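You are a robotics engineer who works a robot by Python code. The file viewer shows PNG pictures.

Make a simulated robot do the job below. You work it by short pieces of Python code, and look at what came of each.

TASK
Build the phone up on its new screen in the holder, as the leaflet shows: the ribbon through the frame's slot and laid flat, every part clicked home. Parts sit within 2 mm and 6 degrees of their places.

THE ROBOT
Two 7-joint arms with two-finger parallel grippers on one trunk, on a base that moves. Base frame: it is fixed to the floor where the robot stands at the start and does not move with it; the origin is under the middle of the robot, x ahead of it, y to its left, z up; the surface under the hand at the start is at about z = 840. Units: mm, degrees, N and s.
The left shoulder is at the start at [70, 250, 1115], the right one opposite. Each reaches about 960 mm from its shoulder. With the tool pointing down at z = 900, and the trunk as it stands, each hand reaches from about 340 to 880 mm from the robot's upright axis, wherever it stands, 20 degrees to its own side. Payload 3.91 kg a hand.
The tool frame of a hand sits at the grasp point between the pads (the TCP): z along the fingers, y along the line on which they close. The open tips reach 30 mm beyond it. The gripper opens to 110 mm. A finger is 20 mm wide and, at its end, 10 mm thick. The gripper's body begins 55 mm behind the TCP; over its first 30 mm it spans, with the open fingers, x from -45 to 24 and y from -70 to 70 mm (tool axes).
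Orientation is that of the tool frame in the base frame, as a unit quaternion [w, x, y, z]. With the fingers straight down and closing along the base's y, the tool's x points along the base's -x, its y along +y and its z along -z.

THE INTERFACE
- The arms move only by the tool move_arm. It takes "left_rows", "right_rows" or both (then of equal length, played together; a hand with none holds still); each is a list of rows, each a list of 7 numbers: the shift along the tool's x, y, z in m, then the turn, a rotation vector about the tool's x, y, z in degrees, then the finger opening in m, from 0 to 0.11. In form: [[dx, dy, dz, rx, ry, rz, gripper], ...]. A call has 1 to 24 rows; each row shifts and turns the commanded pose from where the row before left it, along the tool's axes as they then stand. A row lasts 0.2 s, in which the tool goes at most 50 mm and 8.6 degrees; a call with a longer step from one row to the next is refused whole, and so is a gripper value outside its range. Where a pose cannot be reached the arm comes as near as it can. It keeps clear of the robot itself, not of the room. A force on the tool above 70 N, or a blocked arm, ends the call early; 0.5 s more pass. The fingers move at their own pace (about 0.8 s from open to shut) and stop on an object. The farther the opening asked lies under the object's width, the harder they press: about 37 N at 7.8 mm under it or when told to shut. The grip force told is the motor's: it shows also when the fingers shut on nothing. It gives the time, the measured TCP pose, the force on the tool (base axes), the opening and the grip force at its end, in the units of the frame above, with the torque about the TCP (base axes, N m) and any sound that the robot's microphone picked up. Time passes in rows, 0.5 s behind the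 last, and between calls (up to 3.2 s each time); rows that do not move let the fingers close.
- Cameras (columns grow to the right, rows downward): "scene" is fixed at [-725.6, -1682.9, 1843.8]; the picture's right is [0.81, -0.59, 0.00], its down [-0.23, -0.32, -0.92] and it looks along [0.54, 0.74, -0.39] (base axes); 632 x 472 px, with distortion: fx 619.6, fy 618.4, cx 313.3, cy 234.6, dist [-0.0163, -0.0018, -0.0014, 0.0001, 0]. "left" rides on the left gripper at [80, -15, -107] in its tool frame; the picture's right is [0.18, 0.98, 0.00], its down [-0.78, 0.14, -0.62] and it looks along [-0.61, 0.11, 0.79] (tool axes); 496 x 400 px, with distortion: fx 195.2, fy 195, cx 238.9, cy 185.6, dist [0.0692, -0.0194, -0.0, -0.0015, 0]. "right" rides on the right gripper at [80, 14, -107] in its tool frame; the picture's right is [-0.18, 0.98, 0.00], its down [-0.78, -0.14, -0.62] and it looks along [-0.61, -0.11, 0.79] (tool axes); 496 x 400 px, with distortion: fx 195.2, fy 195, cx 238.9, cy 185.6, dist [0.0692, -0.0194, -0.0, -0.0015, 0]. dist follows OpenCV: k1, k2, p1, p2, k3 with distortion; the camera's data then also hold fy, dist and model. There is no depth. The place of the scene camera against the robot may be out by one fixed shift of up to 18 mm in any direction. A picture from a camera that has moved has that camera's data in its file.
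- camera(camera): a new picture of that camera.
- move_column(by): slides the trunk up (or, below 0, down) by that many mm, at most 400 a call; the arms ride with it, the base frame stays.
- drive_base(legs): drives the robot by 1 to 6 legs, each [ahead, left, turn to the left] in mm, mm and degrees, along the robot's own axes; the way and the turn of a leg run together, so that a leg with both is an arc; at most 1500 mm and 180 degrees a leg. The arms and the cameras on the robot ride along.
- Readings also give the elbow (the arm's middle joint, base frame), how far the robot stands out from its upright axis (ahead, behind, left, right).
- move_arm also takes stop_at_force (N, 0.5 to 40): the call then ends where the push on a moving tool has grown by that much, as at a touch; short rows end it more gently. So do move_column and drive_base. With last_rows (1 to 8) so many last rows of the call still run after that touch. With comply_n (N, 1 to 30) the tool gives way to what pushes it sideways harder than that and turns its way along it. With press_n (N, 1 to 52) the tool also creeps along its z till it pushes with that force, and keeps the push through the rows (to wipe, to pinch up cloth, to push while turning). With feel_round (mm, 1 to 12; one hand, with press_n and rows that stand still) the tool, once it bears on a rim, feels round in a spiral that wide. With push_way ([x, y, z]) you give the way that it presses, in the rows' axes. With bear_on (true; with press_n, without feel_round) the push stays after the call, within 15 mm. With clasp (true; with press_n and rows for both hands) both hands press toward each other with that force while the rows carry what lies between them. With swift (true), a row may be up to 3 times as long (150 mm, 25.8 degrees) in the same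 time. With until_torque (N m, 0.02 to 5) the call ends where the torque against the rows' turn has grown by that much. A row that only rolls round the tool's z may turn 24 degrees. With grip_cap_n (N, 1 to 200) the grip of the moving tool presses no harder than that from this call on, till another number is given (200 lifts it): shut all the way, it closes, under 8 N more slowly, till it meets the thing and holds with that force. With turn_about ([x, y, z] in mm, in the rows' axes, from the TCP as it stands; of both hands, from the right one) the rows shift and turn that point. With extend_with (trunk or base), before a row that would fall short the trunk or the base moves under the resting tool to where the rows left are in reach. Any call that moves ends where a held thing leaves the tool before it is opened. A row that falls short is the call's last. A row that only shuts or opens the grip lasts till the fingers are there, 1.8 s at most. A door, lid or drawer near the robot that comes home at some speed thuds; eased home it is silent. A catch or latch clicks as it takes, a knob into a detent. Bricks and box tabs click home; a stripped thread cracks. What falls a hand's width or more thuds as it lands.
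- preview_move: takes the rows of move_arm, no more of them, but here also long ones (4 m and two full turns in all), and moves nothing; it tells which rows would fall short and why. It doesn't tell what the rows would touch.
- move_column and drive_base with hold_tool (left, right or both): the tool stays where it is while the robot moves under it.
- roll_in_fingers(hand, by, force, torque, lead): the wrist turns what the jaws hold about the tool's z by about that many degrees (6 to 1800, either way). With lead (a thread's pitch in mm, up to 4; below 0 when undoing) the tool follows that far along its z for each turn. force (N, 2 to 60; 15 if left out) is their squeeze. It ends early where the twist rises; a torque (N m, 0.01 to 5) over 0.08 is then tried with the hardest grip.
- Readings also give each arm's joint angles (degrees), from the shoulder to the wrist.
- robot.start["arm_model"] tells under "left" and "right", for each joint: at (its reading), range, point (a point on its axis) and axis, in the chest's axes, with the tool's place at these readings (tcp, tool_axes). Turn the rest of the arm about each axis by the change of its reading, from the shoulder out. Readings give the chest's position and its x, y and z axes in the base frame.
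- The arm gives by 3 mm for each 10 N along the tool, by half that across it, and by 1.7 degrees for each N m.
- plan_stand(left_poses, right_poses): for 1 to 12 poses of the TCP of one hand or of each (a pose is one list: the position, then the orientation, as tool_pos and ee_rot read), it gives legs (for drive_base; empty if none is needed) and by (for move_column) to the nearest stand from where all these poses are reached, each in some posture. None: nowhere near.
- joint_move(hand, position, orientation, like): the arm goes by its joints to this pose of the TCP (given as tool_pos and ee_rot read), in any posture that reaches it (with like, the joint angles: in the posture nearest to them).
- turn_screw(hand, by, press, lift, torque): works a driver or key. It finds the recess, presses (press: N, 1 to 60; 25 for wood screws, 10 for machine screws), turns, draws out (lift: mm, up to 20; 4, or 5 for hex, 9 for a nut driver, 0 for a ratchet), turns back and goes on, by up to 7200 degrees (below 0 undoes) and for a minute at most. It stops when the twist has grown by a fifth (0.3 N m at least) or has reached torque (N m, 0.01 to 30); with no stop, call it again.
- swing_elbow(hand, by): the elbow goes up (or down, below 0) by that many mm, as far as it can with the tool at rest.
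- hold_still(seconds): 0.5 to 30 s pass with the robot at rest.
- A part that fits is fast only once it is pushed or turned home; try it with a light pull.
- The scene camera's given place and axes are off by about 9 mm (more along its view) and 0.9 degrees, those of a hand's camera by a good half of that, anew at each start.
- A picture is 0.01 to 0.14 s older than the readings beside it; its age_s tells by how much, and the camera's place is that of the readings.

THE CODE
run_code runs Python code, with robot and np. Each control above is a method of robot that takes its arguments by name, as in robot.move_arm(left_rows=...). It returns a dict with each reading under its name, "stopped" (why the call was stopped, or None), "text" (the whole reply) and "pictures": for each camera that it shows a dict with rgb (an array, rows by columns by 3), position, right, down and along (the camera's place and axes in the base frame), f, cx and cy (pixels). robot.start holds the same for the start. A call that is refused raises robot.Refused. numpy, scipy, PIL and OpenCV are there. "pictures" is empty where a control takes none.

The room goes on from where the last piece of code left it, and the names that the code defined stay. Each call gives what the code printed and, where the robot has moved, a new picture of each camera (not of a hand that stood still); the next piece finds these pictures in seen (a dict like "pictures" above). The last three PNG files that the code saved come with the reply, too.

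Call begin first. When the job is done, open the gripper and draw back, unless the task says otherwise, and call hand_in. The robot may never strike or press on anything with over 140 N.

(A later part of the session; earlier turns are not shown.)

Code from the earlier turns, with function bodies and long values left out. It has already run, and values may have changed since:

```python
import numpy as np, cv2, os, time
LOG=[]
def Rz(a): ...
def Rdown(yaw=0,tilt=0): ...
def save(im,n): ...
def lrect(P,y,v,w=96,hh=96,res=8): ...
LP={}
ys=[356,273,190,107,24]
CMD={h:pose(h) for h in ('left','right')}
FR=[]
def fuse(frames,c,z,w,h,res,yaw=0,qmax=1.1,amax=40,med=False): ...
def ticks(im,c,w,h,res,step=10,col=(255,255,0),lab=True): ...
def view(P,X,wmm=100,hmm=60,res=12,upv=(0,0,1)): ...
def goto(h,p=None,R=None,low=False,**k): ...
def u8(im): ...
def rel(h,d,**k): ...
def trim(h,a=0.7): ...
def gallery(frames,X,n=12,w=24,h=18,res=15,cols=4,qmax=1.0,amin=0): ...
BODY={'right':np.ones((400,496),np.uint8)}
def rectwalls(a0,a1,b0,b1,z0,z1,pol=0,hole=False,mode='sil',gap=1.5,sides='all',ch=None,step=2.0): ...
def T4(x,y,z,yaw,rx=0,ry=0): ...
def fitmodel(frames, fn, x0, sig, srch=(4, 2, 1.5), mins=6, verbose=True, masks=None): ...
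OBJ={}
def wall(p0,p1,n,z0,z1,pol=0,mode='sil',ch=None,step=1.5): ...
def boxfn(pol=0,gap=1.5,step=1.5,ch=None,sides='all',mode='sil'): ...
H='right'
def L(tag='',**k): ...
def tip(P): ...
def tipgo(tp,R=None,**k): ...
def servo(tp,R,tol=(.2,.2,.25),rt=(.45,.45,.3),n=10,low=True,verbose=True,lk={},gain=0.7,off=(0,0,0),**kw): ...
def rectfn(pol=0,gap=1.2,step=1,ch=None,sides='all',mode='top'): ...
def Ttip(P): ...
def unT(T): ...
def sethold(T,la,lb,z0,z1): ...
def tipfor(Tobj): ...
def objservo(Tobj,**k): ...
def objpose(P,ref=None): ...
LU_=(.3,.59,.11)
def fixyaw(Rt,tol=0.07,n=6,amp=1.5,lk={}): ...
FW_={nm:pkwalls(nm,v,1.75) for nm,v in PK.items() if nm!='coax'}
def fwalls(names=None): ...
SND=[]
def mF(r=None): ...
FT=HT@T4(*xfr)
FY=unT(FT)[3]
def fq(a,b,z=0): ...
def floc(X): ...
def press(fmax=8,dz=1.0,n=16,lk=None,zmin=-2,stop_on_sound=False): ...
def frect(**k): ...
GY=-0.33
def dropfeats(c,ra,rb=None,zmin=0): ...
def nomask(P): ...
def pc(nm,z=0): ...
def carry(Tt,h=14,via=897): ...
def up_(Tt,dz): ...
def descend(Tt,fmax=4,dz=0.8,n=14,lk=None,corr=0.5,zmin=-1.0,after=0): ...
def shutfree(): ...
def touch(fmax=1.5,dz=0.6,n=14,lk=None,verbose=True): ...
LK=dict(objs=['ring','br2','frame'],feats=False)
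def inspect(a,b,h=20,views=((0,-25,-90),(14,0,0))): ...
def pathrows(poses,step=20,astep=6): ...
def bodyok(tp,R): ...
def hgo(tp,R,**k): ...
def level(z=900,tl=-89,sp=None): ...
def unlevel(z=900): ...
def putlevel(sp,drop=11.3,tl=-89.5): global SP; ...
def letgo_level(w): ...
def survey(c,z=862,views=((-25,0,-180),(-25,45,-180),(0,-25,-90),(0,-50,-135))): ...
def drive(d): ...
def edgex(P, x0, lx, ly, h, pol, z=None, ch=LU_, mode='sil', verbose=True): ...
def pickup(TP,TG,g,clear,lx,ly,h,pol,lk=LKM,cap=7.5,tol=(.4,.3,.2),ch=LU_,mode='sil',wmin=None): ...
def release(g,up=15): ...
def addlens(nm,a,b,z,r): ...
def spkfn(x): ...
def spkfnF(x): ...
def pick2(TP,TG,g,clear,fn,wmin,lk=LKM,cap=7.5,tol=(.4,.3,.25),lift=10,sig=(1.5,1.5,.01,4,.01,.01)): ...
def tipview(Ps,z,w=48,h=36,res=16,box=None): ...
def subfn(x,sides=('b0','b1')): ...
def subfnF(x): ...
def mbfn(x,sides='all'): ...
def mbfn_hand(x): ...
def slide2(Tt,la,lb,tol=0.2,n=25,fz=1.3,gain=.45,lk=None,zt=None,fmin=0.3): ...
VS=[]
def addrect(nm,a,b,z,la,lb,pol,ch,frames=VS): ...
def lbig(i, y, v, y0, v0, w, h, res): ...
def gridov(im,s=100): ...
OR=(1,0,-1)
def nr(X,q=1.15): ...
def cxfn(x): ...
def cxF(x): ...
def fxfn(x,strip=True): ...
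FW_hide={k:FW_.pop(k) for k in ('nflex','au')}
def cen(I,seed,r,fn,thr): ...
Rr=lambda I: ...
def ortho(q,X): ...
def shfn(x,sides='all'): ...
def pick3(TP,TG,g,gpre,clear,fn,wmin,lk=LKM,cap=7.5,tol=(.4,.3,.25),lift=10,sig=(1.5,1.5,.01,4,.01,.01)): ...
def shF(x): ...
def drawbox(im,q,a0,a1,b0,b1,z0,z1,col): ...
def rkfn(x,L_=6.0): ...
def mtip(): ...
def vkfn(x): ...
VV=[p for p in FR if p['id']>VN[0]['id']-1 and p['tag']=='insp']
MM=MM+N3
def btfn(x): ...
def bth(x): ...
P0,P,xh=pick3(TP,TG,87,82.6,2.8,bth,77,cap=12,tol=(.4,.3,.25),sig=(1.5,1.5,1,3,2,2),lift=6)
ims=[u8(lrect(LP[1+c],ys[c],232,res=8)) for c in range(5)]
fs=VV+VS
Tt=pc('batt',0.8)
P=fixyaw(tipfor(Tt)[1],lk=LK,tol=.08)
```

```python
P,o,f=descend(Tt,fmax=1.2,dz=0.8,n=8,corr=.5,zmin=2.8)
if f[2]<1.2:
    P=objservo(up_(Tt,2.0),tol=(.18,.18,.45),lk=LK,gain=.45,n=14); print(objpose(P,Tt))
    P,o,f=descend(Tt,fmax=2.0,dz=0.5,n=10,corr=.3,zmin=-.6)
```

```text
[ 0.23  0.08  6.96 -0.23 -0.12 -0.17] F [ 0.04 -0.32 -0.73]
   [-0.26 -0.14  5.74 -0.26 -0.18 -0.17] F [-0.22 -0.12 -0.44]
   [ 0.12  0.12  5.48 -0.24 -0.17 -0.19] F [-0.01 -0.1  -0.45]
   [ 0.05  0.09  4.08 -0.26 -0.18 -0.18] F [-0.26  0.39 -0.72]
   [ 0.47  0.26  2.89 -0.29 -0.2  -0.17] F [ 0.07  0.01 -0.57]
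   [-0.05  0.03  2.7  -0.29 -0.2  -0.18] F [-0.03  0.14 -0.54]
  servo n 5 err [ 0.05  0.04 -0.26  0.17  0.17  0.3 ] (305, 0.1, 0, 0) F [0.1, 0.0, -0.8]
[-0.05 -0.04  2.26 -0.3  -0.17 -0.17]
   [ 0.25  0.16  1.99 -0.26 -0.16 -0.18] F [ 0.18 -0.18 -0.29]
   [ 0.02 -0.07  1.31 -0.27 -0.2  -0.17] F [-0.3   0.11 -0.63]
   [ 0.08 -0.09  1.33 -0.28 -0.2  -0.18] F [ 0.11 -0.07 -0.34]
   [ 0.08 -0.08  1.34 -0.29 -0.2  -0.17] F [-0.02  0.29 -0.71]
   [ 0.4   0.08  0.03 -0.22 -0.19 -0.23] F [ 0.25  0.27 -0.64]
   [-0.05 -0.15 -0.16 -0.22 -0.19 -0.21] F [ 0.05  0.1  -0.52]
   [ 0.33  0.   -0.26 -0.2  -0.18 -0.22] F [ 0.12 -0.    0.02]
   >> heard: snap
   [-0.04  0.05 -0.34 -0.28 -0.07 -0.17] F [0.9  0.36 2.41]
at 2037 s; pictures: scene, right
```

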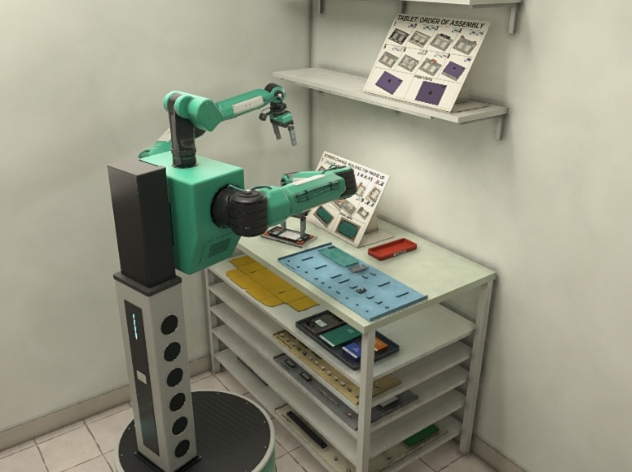

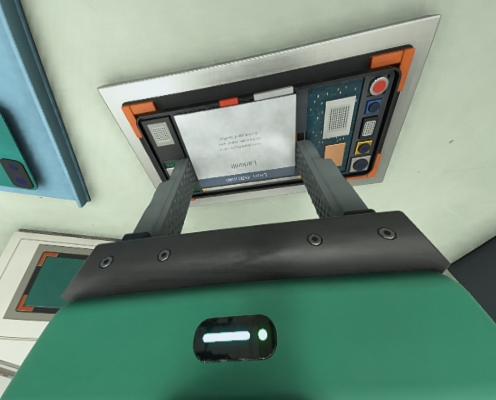

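```python
release(84)
V=inspect(-3,-16,views=((30,0,0),(0,-30,-90),(0,20,-90)))
def btF(x):
    W,T=bth(x); return W,FT@T
x=fitmodel([dict(v,mask=BODY[H]) for v in V],btF,[-3.14,-16,.8,0,0,0],[2,2,2,3,2,2],srch=(2,1.5),mins=4)
save(u8(fuse(V,fq(0,0,0)[:2],FT[2,3]+4,176,86,9,yaw=FY)),'a.png')
xw=fitmodel(V,frect(pol=-1,ch=(1,0,0),gap=2,step=2),[-7.5,-16,5,0,53,79.5],[1,1,1,.01,1,1],srch=(2,1.5),mins=4)
FW_['bat']=rectwalls(xw[0]-xw[4]/2,xw[0]+xw[4]/2,xw[1]-xw[5]/2,xw[1]+xw[5]/2,xw[2],xw[2],pol=-1,gap=2,step=2.5,ch=(1,0,0),mode='top',sides=('a1','b0','b1'))
OBJ['frame']=(fwalls(),FT)
save(gallery(MM,(468.5,-300.3,852),n=12,w=44,h=30,res=9,qmax=1.2,amin=35),'b.png')
save(gallery(MM,(565,-169.5,852),n=6,w=80,h=56,res=6.6,qmax=1.3,amin=40,cols=3),'c.png')
```

```text
grip w 84.5 gf 0.1 F [0.1, 0.5, -0.3]
fit [ -3.33 -16.02   0.67  -0.26  -0.06   0.16] sd [0.02 0.04 0.08 0.06 0.13 0.22] n 330 med 0.12
fit [ -7.69 -15.96   4.9   -0.01  52.66  79.36] sd [0.02 0.04 0.09 0.01 0.05 0.07] n 378 med 0.16
at 2046 s; pictures: scene, right, a.png, b.png, c.png
```

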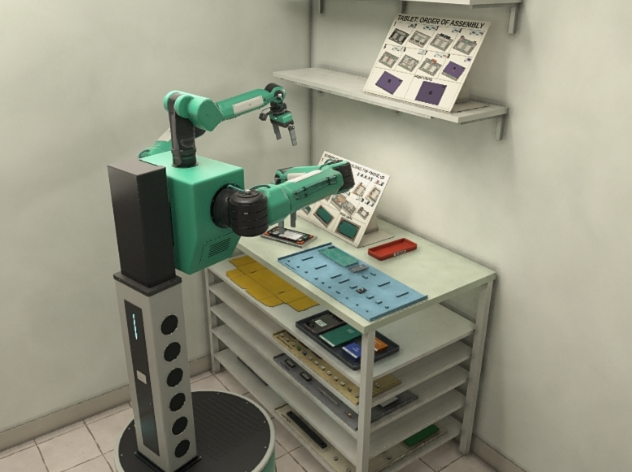

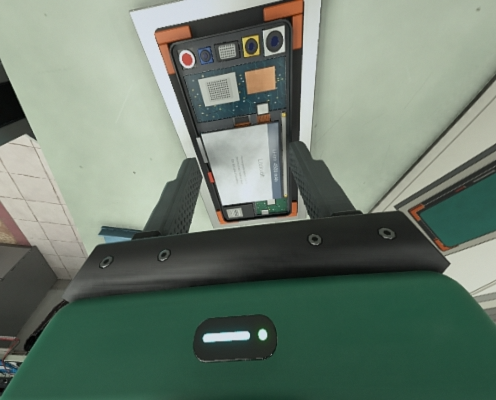

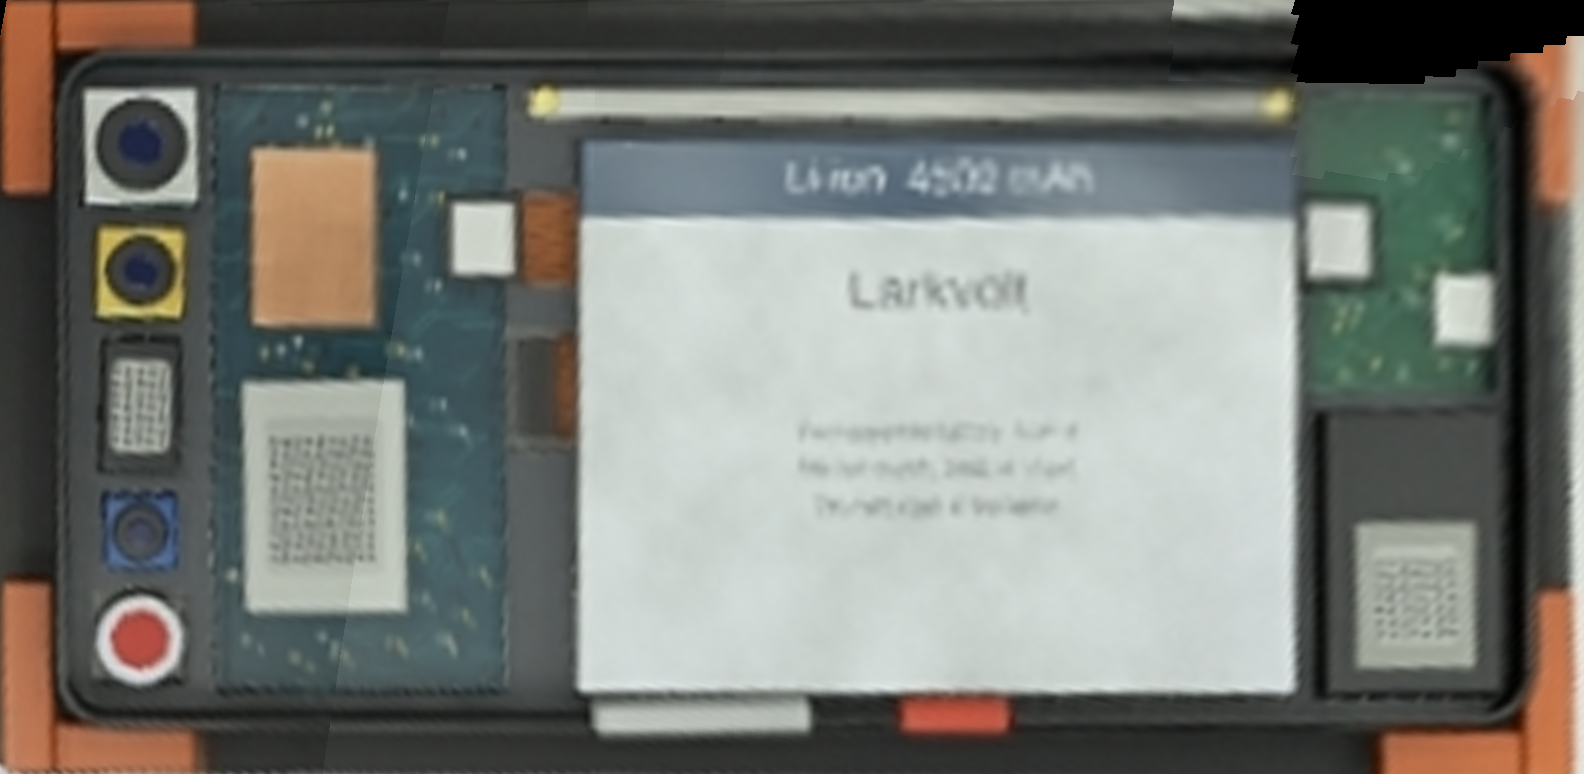

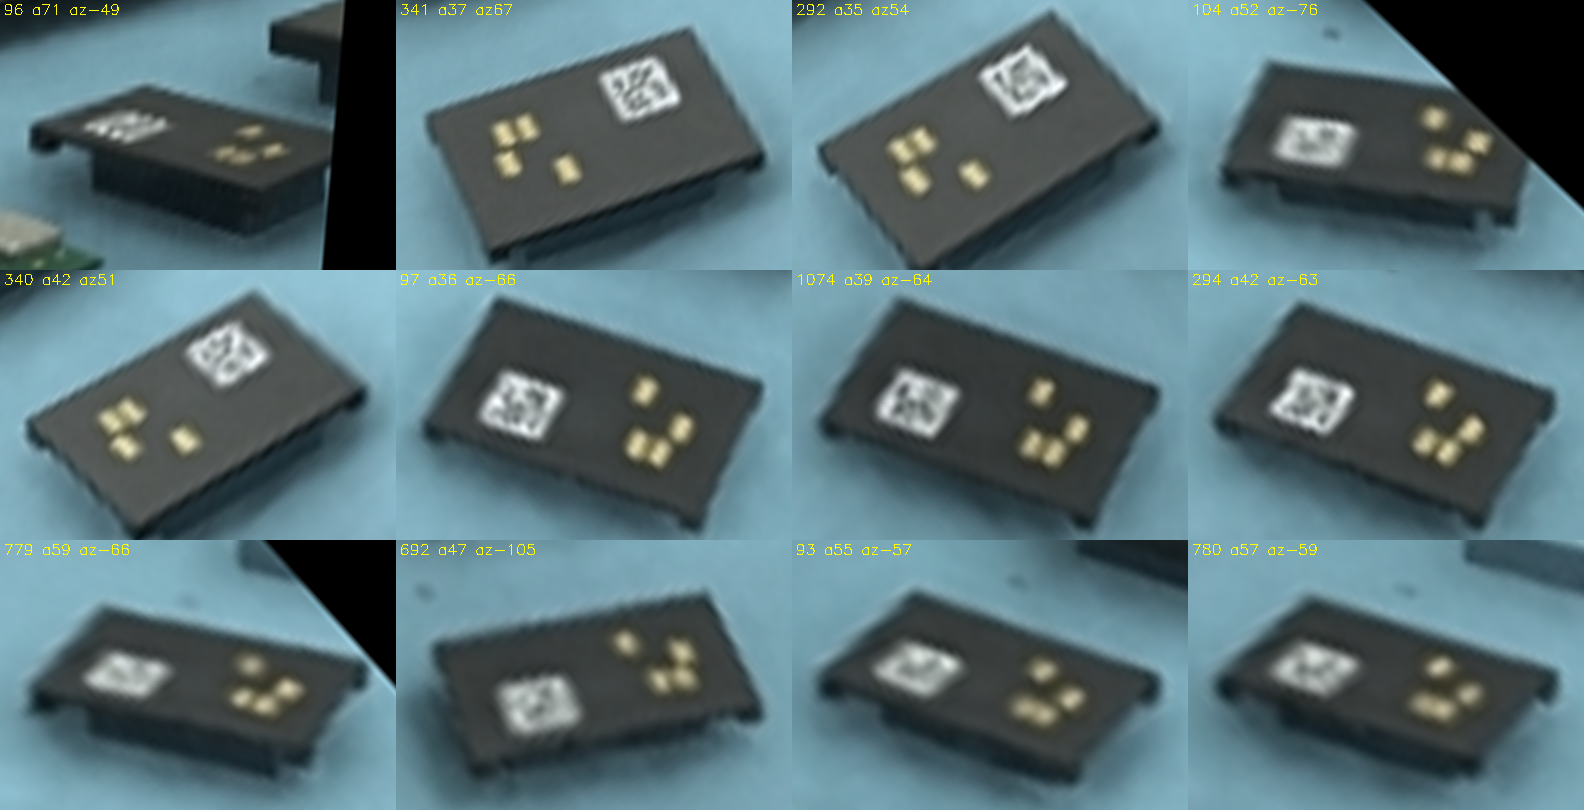

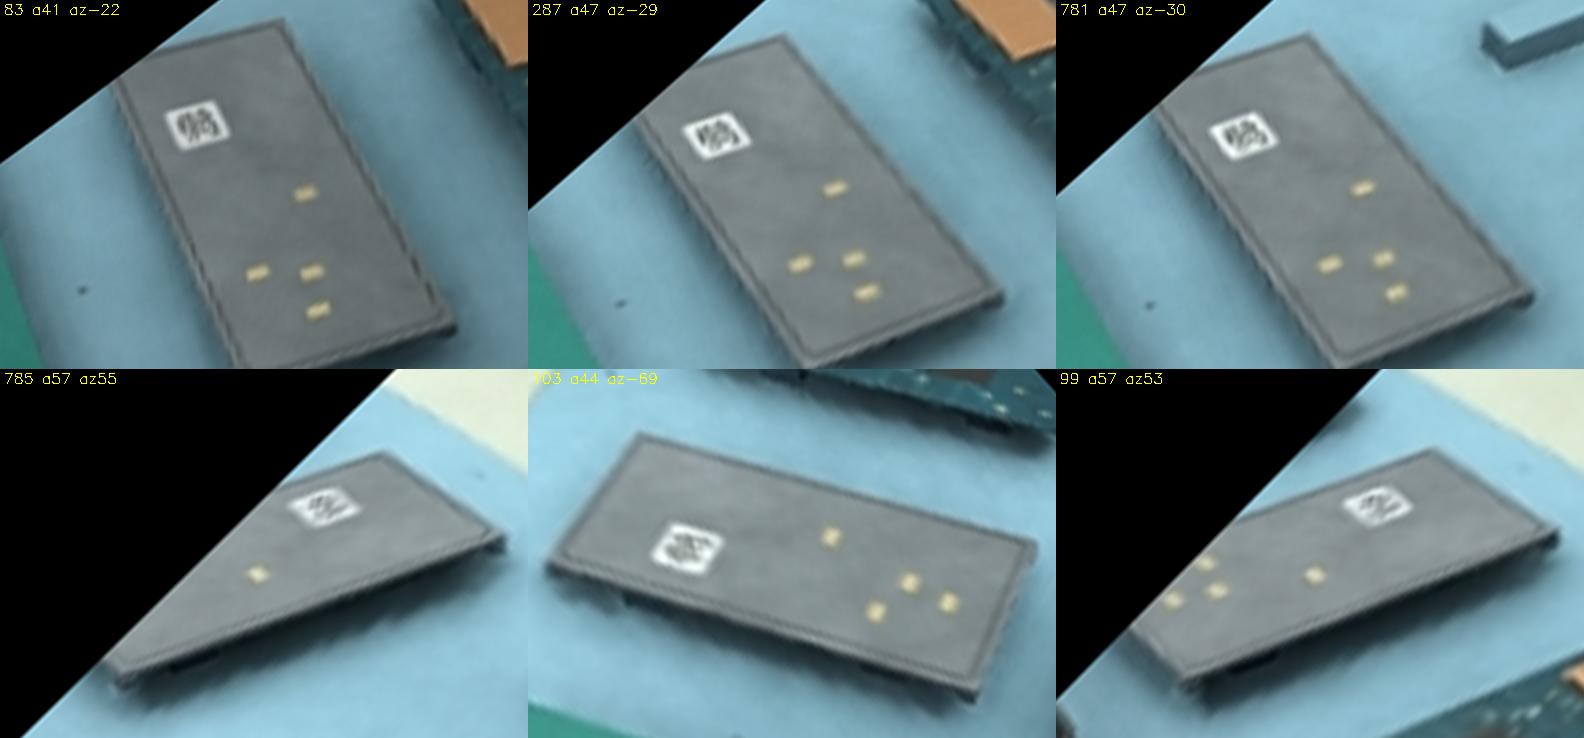

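```python
fs=[p for p in nr((468.5,-300.3,852)) ]
xs1=fitmodel(fs,boxfn(pol=1,ch=LU_,gap=4,step=1),[468.4,-300.4,851.2,0.4,33,20,1.0],[2,2,2,3,1,1,1],srch=(2,1.5),mins=4)
xq=fitmodel(fs,rectfn(pol=-1,ch=LU_,gap=1,step=.7),[475.8,-296.8,852.3,0.4,7.3,7.3],[2,2,2,0,1,1],srch=(1.5,1.2),mins=4)
fs2=nr((565,-169.5,852))
xg1=fitmodel(fs2,boxfn(pol=1,ch=(0,0,1),gap=4,step=1.5),[565,-169.8,851.2,-1.9,68,32,1.0],[2,2,2,3,1,1,1],srch=(2,1.5),mins=4)
xg2=fitmodel(fs2,boxfn(pol=1,ch=(-1,0,1),gap=4,step=1.5),[565,-169.8,851.2,-1.9,68,32,1.0],[2,2,2,3,1,1,1],srch=(2,1.5),mins=4)
xq2=fitmodel(fs2,rectfn(pol=-1,ch=LU_,gap=1,step=.7),[580,-164.7,852.3,-1.9,8.3,8.3],[2,2,2,0,1,1],srch=(1.5,1.2),mins=4)
TP=T4(xs1[0],xs1[1],851.1,xs1[3]); TG=TP@T4(0,0,-0.6,-90); qo=unT(np.linalg.inv(TP)@T4(*xq[:4]))
def c1fn(x,out=True):
    W=rectwalls(-xs1[4]/2,xs1[4]/2,-xs1[5]/2,xs1[5]/2,xs1[2]-851.1,xs1[2]+xs1[6]-851.1,pol=1,gap=4,step=1,ch=LU_,sides=('b0','b1')) if out else []
    W+=rectwalls(qo[0]-xq[4]/2,qo[0]+xq[4]/2,qo[1]-xq[5]/2,qo[1]+xq[5]/2,qo[2],qo[2],pol=-1,gap=1,step=.7,ch=LU_,mode='top')
    return W,T4(*x[:6])
dropfeats(xs1[:2],18,12,848)
P0,P,xh=pick3(TP,TG,39,35.6,2.4,c1fn,30)
save(tipview([P0,P],1.8,box=(20,33)),'a.png')
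```

```text
fit [ 468.58 -300.39  851.05    0.49   32.97   20.11    1.17] sd [0.02 0.01 0.06 0.08 0.04 0.04 0.09] n 1247 med 0.09
fit [ 475.72 -296.67  852.61    0.4     7.33    7.28] sd [0.02 0.02 0.04 0.   0.04 0.04] n 568 med 0.09
fit [ 564.89 -169.72  852.98   -1.83   66.07   29.94    0.35] sd [0.03 0.01 0.06 0.04 0.06 0.03 0.1 ] n 1212 med 0.13
fit [ 564.98 -169.76  851.44   -1.87   67.91   31.97    0.95] sd [0.02 0.01 0.07 0.03 0.06 0.03 0.11] n 1253 med 0.1
fit [ 580.03 -164.42  852.72   -1.9     8.45    8.28] sd [0.04 0.03 0.06 0.   0.05 0.05] n 409 med 0.1
  servo n 2 err [ 0.22  0.03  0.18 -0.3   0.    0.27] (0, 0, 4, 0.25) F [0.1, -0.4, 0.5]
grip w 36.4 gf 0.0 F [0.0, -0.1, -0.8]
before [ 0.04 -0.18  1.28 90.21 -0.13  0.14]
fit [ 0.11 -0.11  1.28 90.14 -0.13  0.14] sd [0.05 0.08 0.01 0.37 0.01 0.01] n 82 med 0.08
shut w 33.0 gf 7.6 F [-0.05  0.4   0.24]
shut [ 0.49  0.51  1.45 90.23 -0.15 -0.13]
fit [ 0.15 -0.23  1.45 90.72 -0.15 -0.13] sd [0.05 0.08 0.01 0.39 0.01 0.01] n 82 med 0.1
bias [ 0.07  0.07 -0.   -0.08  0.    0.  ] in hand [ 0.08 -0.3   1.45 90.79 -0.15 -0.13] w 33.0
at 2061 s; pictures: scene, right, a.png
```

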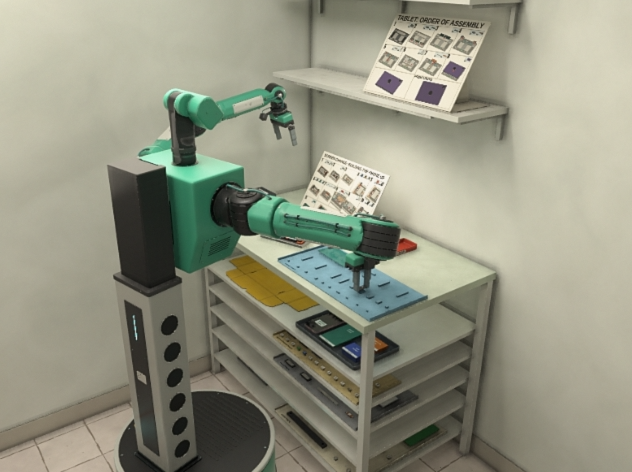

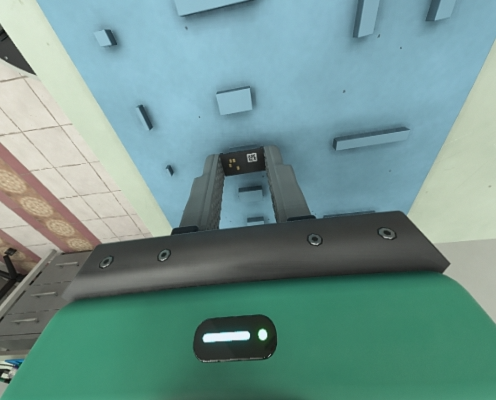

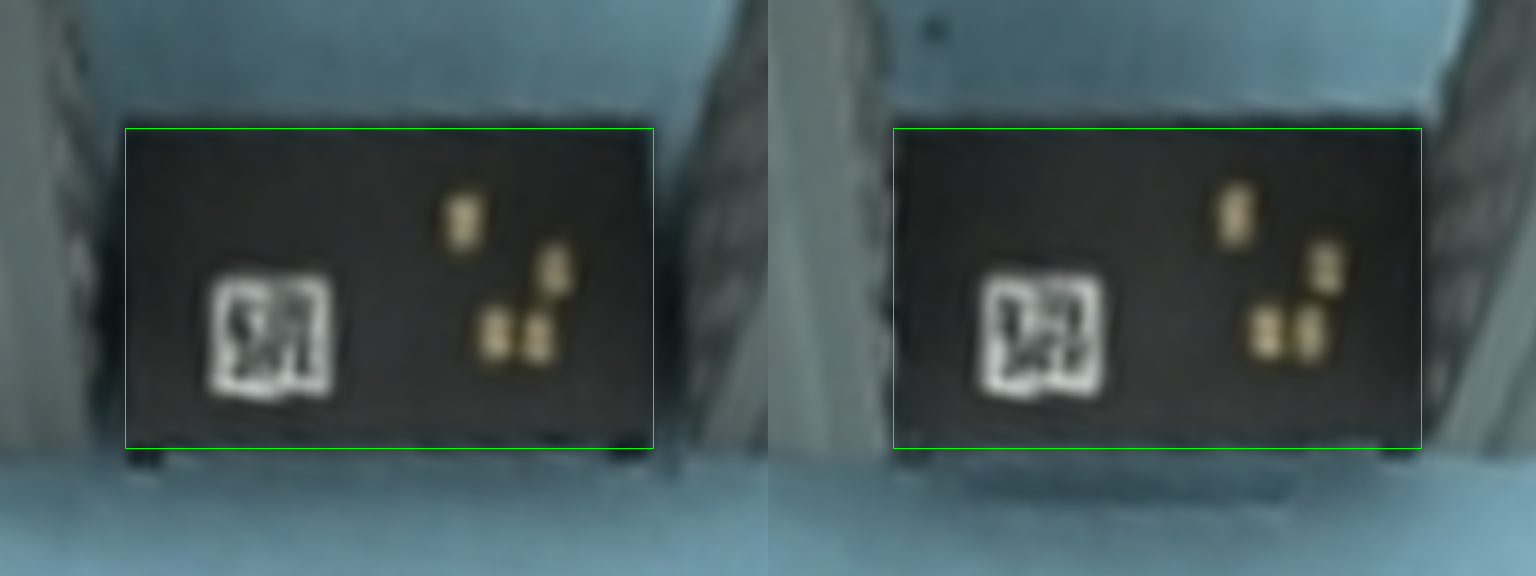

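```python
print(P0['sd'],P0['q'],P['sd'])
def c1all(x):
    W,T=c1fn(x); W+=rectwalls(-xs1[4]/2,xs1[4]/2,-xs1[5]/2,xs1[5]/2,xs1[2]-851.1,xs1[2]+xs1[6]-851.1,pol=1,gap=4,step=1,ch=LU_,sides=('a0','a1')); return W,T
for Pp in FR[-6:-2]:
    xx=unT(np.linalg.inv(Ttip(Pp))@TP); print(np.round(xx,2),Pp['q'],end=' '); fitmodel([nomask(Pp)],c1all,xx,[1.5,1.5,2,3,.01,.01],srch=(2,1.5),mins=3)
sethold(T4(0.15,-0.32,1.3,90.5),33,20,-2,1.3)
Tt=pc('sub',3.0)
FW_hide['usb']=FW_.pop('usb'); OBJ['frame']=(fwalls(),FT)
carry(Tt,h=11)
P=objservo(up_(Tt,7),tol=(.4,.4,.6),lk=LK,gain=.6)
P=fixyaw(tipfor(Tt)[1],lk=LK,tol=.15)
P=touch(1.2,lk=LK); print(floc(tip(P)),objpose(P,Tt))
```

```text
[0.14 0.11 0.23] (0, 0, 4, 0.11) [0.15 0.14 0.25]
[-0.42 -0.52 -5.3  90.26  0.03  0.28] (0, 0, 3, 0.04) fit [-0.6  -0.51 -4.78 90.55  0.03  0.28] sd [0.25 0.06 0.44 0.36 0.01 0.01] n 108 med 0.1
[-0.82 -1.3  -1.16 90.21 -0.09  0.24] (0, 0, 3, 0.07) fit [-0.99 -0.7  -0.36 90.23 -0.09  0.24] sd [0.27 0.06 0.47 0.35 0.01 0.01] n 101 med 0.13
[ 0.22 -0.3   0.78 90.27  0.01  0.3 ] (0, 0, 4, 0.25) fit [ 0.51 -0.27  0.75 90.26  0.01  0.3 ] sd [0.32 0.07 0.54 0.35 0.01 0.01] n 95 med 0.09
[ 0.04 -0.18  1.28 90.21 -0.13  0.14] (0, 0, 4, 0.11) fit [ 0.35 -0.13  0.86 90.11 -0.13  0.14] sd [0.31 0.08 0.53 0.35 0.01 0.01] n 89 med 0.08
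  servo n 4 err [ 0.09  0.31 -0.18  0.06 -0.09  0.01] (140, 0.13, 0, 0) F [0.9, 0.3, 0.5]
  yaw err 0.01
touch tip [563.51 155.87 862.02] F [0.1  0.46 1.35] steps 4 [0.07 0.08 0.15]
[ 16.71 -68.8    6.42] [-0.48  0.09  4.72 -0.    0.06  0.06]
at 2075 s; pictures: scene, right
```

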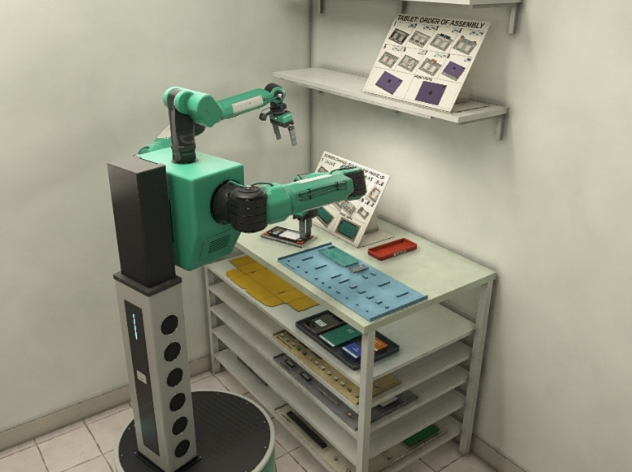

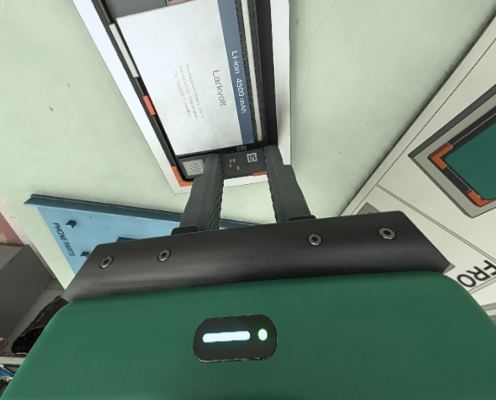

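```python
P,o,ok=slide2(Tt,33,20,tol=.2,n=22)
if ok:
    release(37)
    V=inspect(17,-69,views=((0,-10,-90),(14,0,0),(0,-30,-135)))
    def c1F(x):
        W,T=c1fn(x,False); return W,FT@T
    x=fitmodel([dict(v,mask=BODY[H]) for v in V],c1F,[16.9,-69.04,3,0,0,0],[2,2,2,.01,0.01,0.01],srch=(2,1.5),mins=3)
    save(np.hstack([u8(view(v,fq(17,-69,3),48,40,11)) for v in V]),'a.png')
    save(ticks(u8(fuse(V,fq(17,-69,0)[:2],FT[2,3]+4.3,40,50,20,yaw=FY)),(17,-69),40,50,20,step=5),'b.png')
```

```text
slide n 12
[[-0.1  -0.2   4.84 -0.03  0.71]
 [-0.09 -0.19  4.84 -0.03  0.28]
 [ 0.04 -0.18  4.67 -0.09  2.56]
 [ 0.08 -0.16  4.66 -0.05  2.78]]
grip w 36.8 gf 0.0 F [0.6, 0.2, 0.3]
fit [ 16.31 -69.02   3.05   0.    -0.     0.  ] sd [0.05 0.05 0.13 0.01 0.01 0.01] n 96 med 0.06
at 2099 s; pictures: scene, right, a.png, b.png
```

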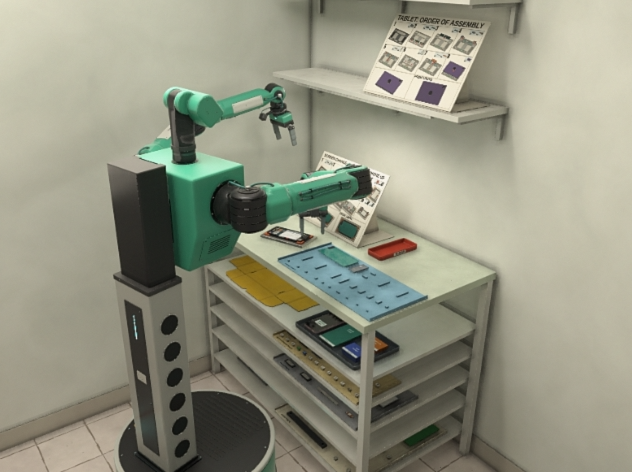

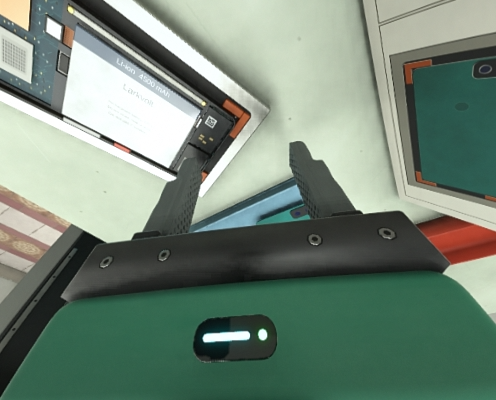

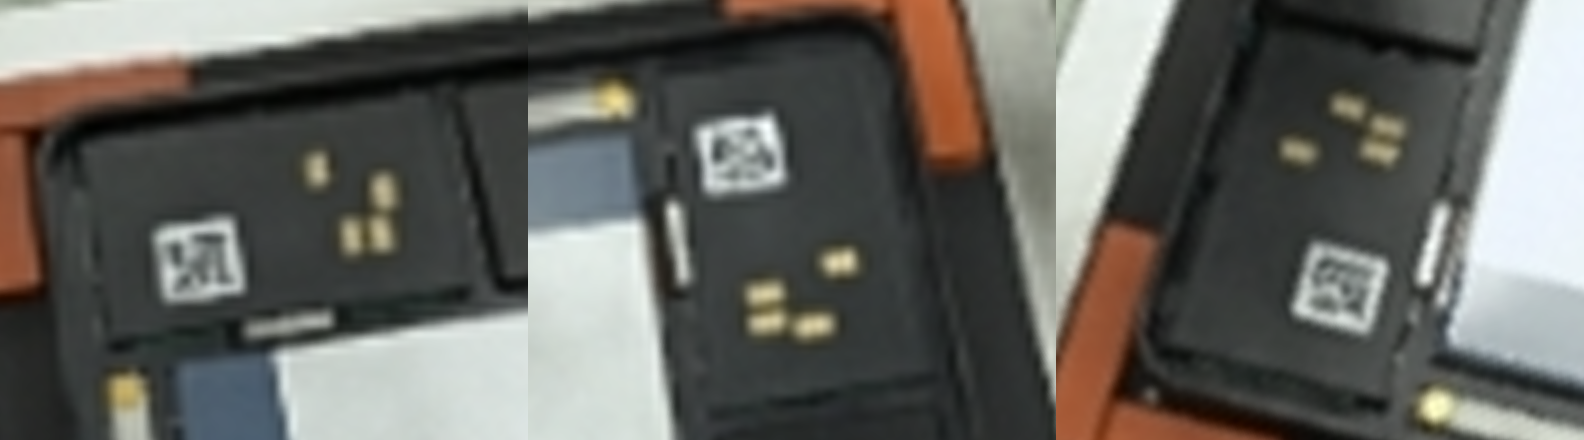

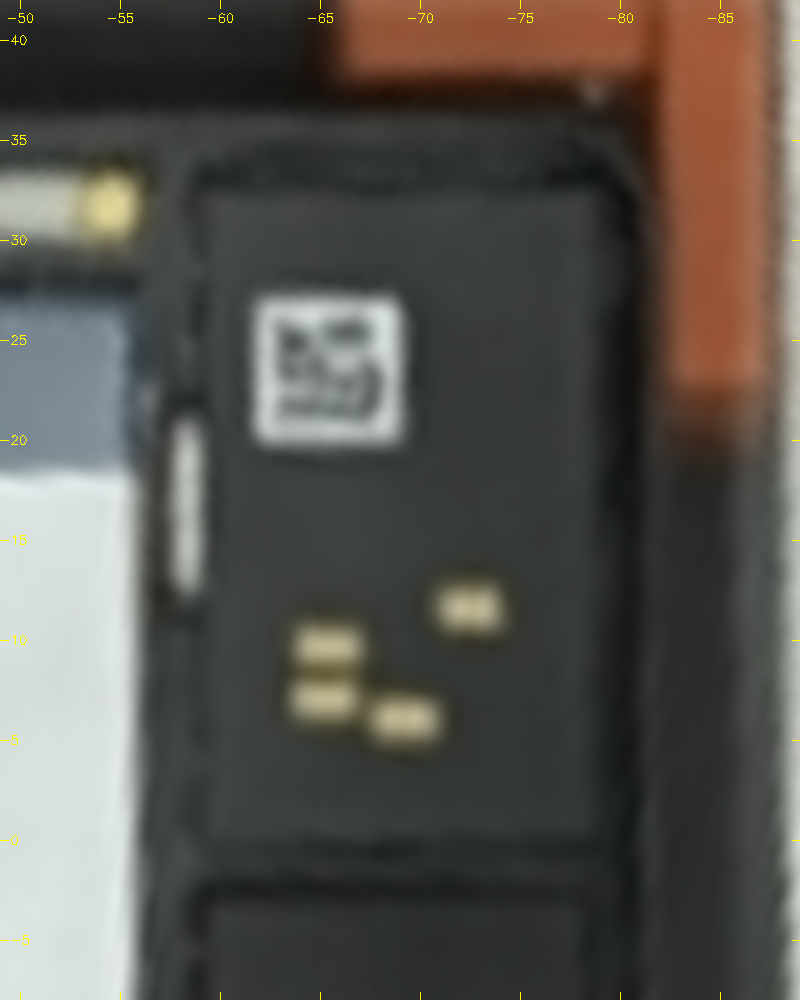

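```python
tipgo(fq(17,-68.5,22),Rdown(FY-90),g=0,low=True,quiet=True,step=20,astep=6); shutfree(); trim(H,.6)
tipgo(fq(17,-68.5,10),low=True,step=6,quiet=True)
P=servo(fq(17,-68.3,7.5),Rdown(FY-90),tol=(.6,.6,.8),lk=LK,off=(0,GY,0),verbose=False); n0=len(SND)
P=press(0.9,dz=.5,stop_on_sound=True)
if len(SND)==n0:
    rel(H,FT[:3,:3]@[0.8,0,0],low=True,step=.4,quiet=True,still=3); P=L(**LK); print('drag',floc(tip(P)),mF()@FT[:3,:3])
if len(SND)==n0: P=press(8,dz=.8,stop_on_sound=True)
print('clicked' if len(SND)>n0 else 'NO CLICK')
rel(H,[0,0,-.6],low=True,step=.6,quiet=True,still=3); rel(H,[0,0,22],low=True,step=3,quiet=True)
V=inspect(17,-69,views=((0,-30,-135),(0,-10,-90),(14,0,0)))
x=fitmodel([dict(v,mask=BODY[H]) for v in V],c1F,[16.9,-69.04,3,0,0,0],[2,2,2,.01,0.01,0.01],srch=(2,1.5),mins=3)
```

```text
[ 17.5  -68.16   7.78] F [0.16 0.23 0.04]
   [ 17.8  -68.07   6.81] F [-0.01  0.24  0.09]
   [ 17.57 -68.22   6.36] F [ 0.17 -0.12 -0.06]
   [ 17.62 -68.37   5.77] F [ 0.03  0.14 -0.11]
   [ 17.59 -68.34   5.76] F [-0.05 -0.1  -0.43]
   [ 17.93 -68.18   4.77] F [ 0.15 -0.14  0.06]
   [ 17.94 -68.19   4.76] F [-0.1  -0.21 -0.02]
   [ 17.67 -68.37   4.39] F [0.9  0.35 1.08]
   >> heard: snap
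drag [ 18.07 -68.24   4.53] [0.28 0.31 3.36]
clicked
fit [ 16.73 -68.97   2.91   0.    -0.    -0.  ] sd [0.05 0.06 0.13 0.01 0.01 0.01] n 96 med 0.11
at 2123 s; pictures: scene, right
```

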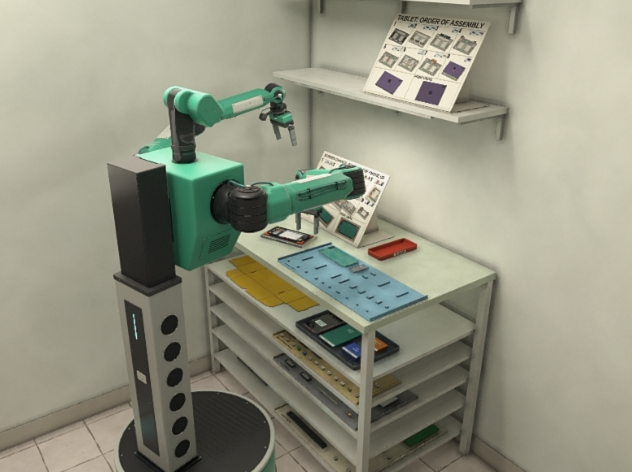

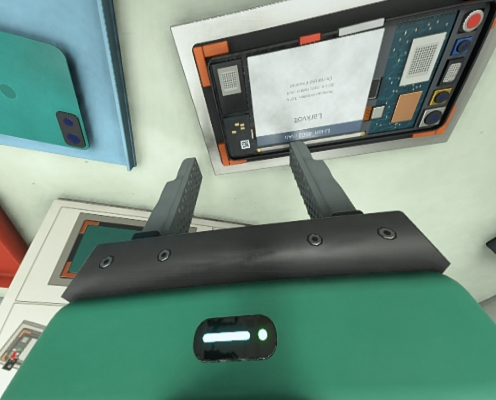

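```python
TP=T4(xg2[0],xg2[1],851.2,xg2[3]); TG=TP@T4(-1,0,-0.6,0); qo2=unT(np.linalg.inv(TP)@T4(*xq2[:4]))
gold=[]
for X0 in ((560.5,-174.3),(549.3,-162.2),(546.4,-169.3),(539.8,-167.4)):
    x=fitmodel(fs2,rectfn(pol=-1,ch=(1,0,-1),gap=.4,step=.5),[*X0,852.6,-1.9,2,3.2],[1,1,1,0,.3,.3],srch=(1.5,1.2),mins=3,verbose=False); gold.append(np.r_[unT(np.linalg.inv(TP)@T4(*x[:4]))[:3],x[4:6]])
print(np.array(gold),qo2)
def c2fn(x,out=True):
    W=[]
    if out:
        z0,z1=xg2[2]-851.2,xg2[2]+xg2[6]-851.2; ch=(-1,0,1)
        W+=rectwalls(-xg2[4]/2,xg2[4]/2,-16,16,z0,z1,pol=1,gap=4,step=1,ch=ch,sides=('a0','a1'))+[wall((-30,s*16),(-14,s*16),(0,s),z0,z1,1,'sil',ch,1) for s in (1,-1)]
    W+=rectwalls(qo2[0]-xq2[4]/2,qo2[0]+xq2[4]/2,qo2[1]-xq2[5]/2,qo2[1]+xq2[5]/2,qo2[2],qo2[2],pol=-1,gap=1,step=.7,ch=LU_,mode='top')
    for a,b,z,la,lb in gold: W+=rectwalls(a-la/2,a+la/2,b-lb/2,b+lb/2,z,z,pol=-1,gap=.4,step=.5,ch=(1,0,-1),mode='top')
    return W,T4(*x[:6])
P0,P,xh=pick3(TP,TG,38,34.4,2.4,c2fn,29,sig=(1.5,1.5,1,3,2,2)); print(P0['q'],P0['sd'])
dropfeats(xg2[:2],37,19,848)
save(tipview([P0,P],2.0,w=56,h=80,res=12,box=(68,32)),'a.png')
```

```text
[[ -4.48  -4.77   1.54   2.35   3.29]
 [-16.04   7.22   1.54   2.24   3.15]
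 [-18.66  -0.07   1.5    2.29   3.25]
 [-25.2    1.64   1.52   2.16   3.19]] [14.87  5.82  1.52 -0.03  0.    0.  ]
  servo n 3 err [ 0.13  0.19  0.07  0.16 -0.14  0.12] (0, 0, 8, 0.04) F [-0.7, 0.5, -0.1]
grip w 34.1 gf 0.1 F [1.0, 0.7, -0.1]
before [ 0.7  -0.91  0.95  0.05  0.35  0.22]
fit [ 0.8  -0.93  0.78  0.01 -0.14  0.19] sd [0.16 0.05 0.28 0.14 0.61 0.23] n 188 med 0.09
shut w 31.4 gf 9.4 F [ 0.   -0.49  0.04]
shut [ 1.19 -0.4   0.88  0.07  0.13  0.24]
fit [ 1.13 -0.45  1.09 -0.12 -1.58  0.14] sd [0.15 0.05 0.27 0.14 0.61 0.23] n 188 med 0.07
bias [ 0.09 -0.02 -0.17 -0.05 -0.49 -0.03] in hand [ 1.04 -0.43  1.25 -0.08 -1.09  0.17] w 31.4
(0, 0, 8, 0.03) [0.11 0.04 0.18]
at 2139 s; pictures: scene, right, a.png
```

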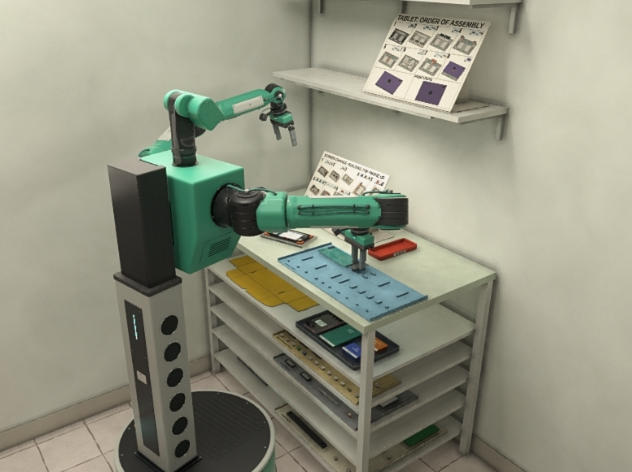

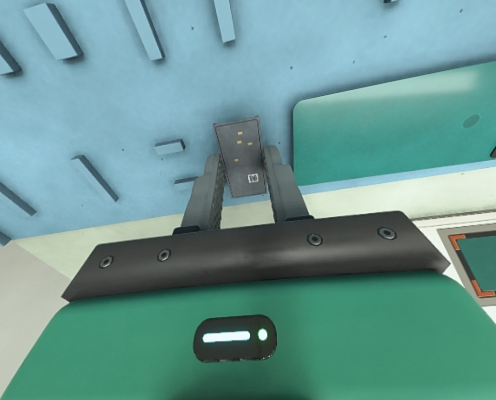

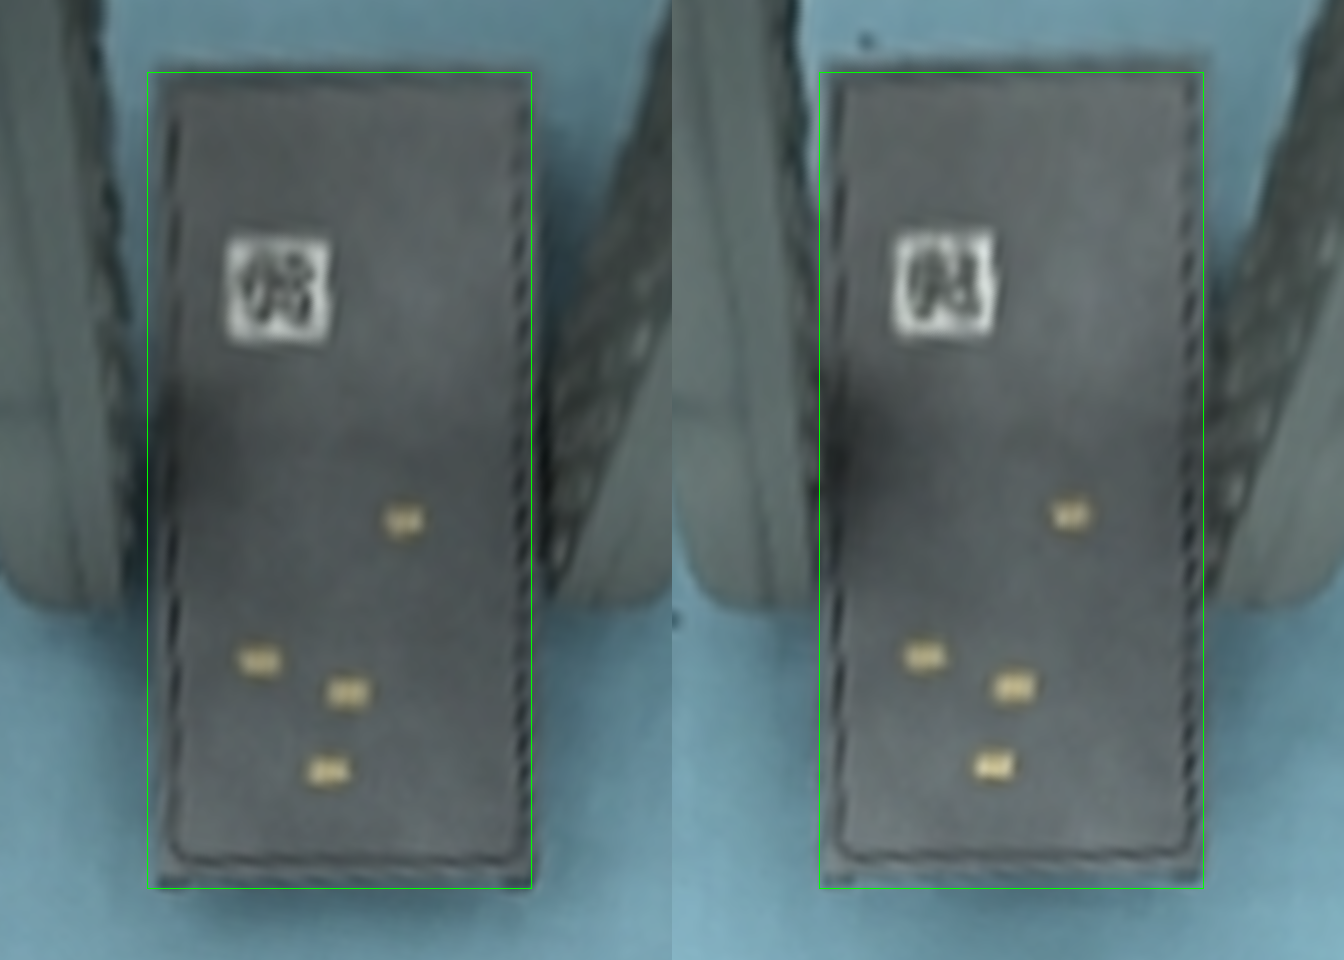

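```python
sethold(T4(1.1,-0.43,1.05,0.0),68,32,-2,1.5)
Tt=pc('main',3.0)@T4(0.03,-0.05,0,0)
for k in ('cu','shield'): FW_hide[k]=FW_.pop(k)
OBJ['frame']=(fwalls(),FT)
carry(Tt,h=10)
P=objservo(up_(Tt,6),tol=(.4,.4,.6),lk=LK,gain=.6); print(P['sd'])
P=fixyaw(tipfor(Tt)[1],lk=LK,tol=.08)
P=touch(1.2,lk=LK); print(floc(tip(P)),objpose(P,Tt))
def slide3(Tt,la,lb,tol=0.2,n=30,fz=0.8,gain=.45,fmax=1.2,zmax=None):
    log=[]
    for k in range(n+1):
        P=L(**LK); o=objpose(P,Tt); f=mF(); w=abs(np.radians(o[3]))
        ea=abs(o[0])+w*lb/2; eb=abs(o[1])+w*la/2; log.append(np.r_[o[:4],f[2]]); ok=max(ea,eb)<tol and f[2]<fmax and (zmax is None or o[2]<zmax)
        if ok or k==n: break
        d=Tt[:3,:3]@np.r_[np.clip(-o[:2]*gain,-.4,.4),0]; d[2]=np.clip((f[2]-fz)*0.15,-.3,.3)
        p0,R0_=CMD[H]; R1=Rz(-o[3]*0.35 if abs(o[3])>0.05 else 0)@R0_
        goto(H,p0+d,R1,low=True,quiet=True,still=4)
    print('slide n',len(log)); print(np.array(log[-4:])); return P,o,ok
P,o,ok=slide3(Tt,68,32,tol=.22)
f1=fitmodel([nomask(P)],lambda x:c2fn(x,False),xh,[1.5,1.5,.3,3,.3,.3],srch=(2,1.5),mins=3)
if ok:
    release(36)
    V=inspect(0,48,views=((0,-20,-90),(14,0,0)))
    def c2F(x):
        W,T=c2fn(x,False); return W,FT@T
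    x=fitmodel([dict(v,mask=BODY[H]) for v in V],c2F,[-0.11,48,3,0,0,0],[2,2,2,4,4,4],srch=(2,1.5),mins=3)
    save(np.hstack([u8(view(v,fq(0,48,3),88,70,9)) for v in V]),'a.png')
```

```text
servo n 4 err [ 0.07 -0.28 -0.2   0.41 -0.23  0.04] (215, 0.14, 0, 0) F [0.2, -0.4, 0.2]
[0.07 0.07 0.16]
  yaw err 0.04
touch tip [502.54 257.85 860.44] F [0.14 0.32 1.53] steps 5 [0.08 0.07 0.16]
[-1.57 48.6   4.84] [-0.38  0.24  2.89 -0.02 -0.44  0.17]
slide n 6
[[ 0.41 -0.24  2.94 -0.06  0.3 ]
 [-0.63  0.33  3.22 -0.03  0.7 ]
 [-0.64  0.33  3.2  -0.03  0.48]
 [ 0.2  -0.07  3.1  -0.02  0.49]]
fit [ 1.03 -0.46  1.22 -0.13 -1.1   0.18] sd [0.15 0.05 0.26 0.17 0.29 0.24] n 104 med 0.07
grip w 36.5 gf 0.0 F [0.1, -0.7, 0.0]
fit [-0.06 47.8   2.98  0.33  0.65 -0.06] sd [0.03 0.05 0.12 0.14 1.02 0.35] n 208 med 0.08
at 2169 s; pictures: scene, right, a.png
```

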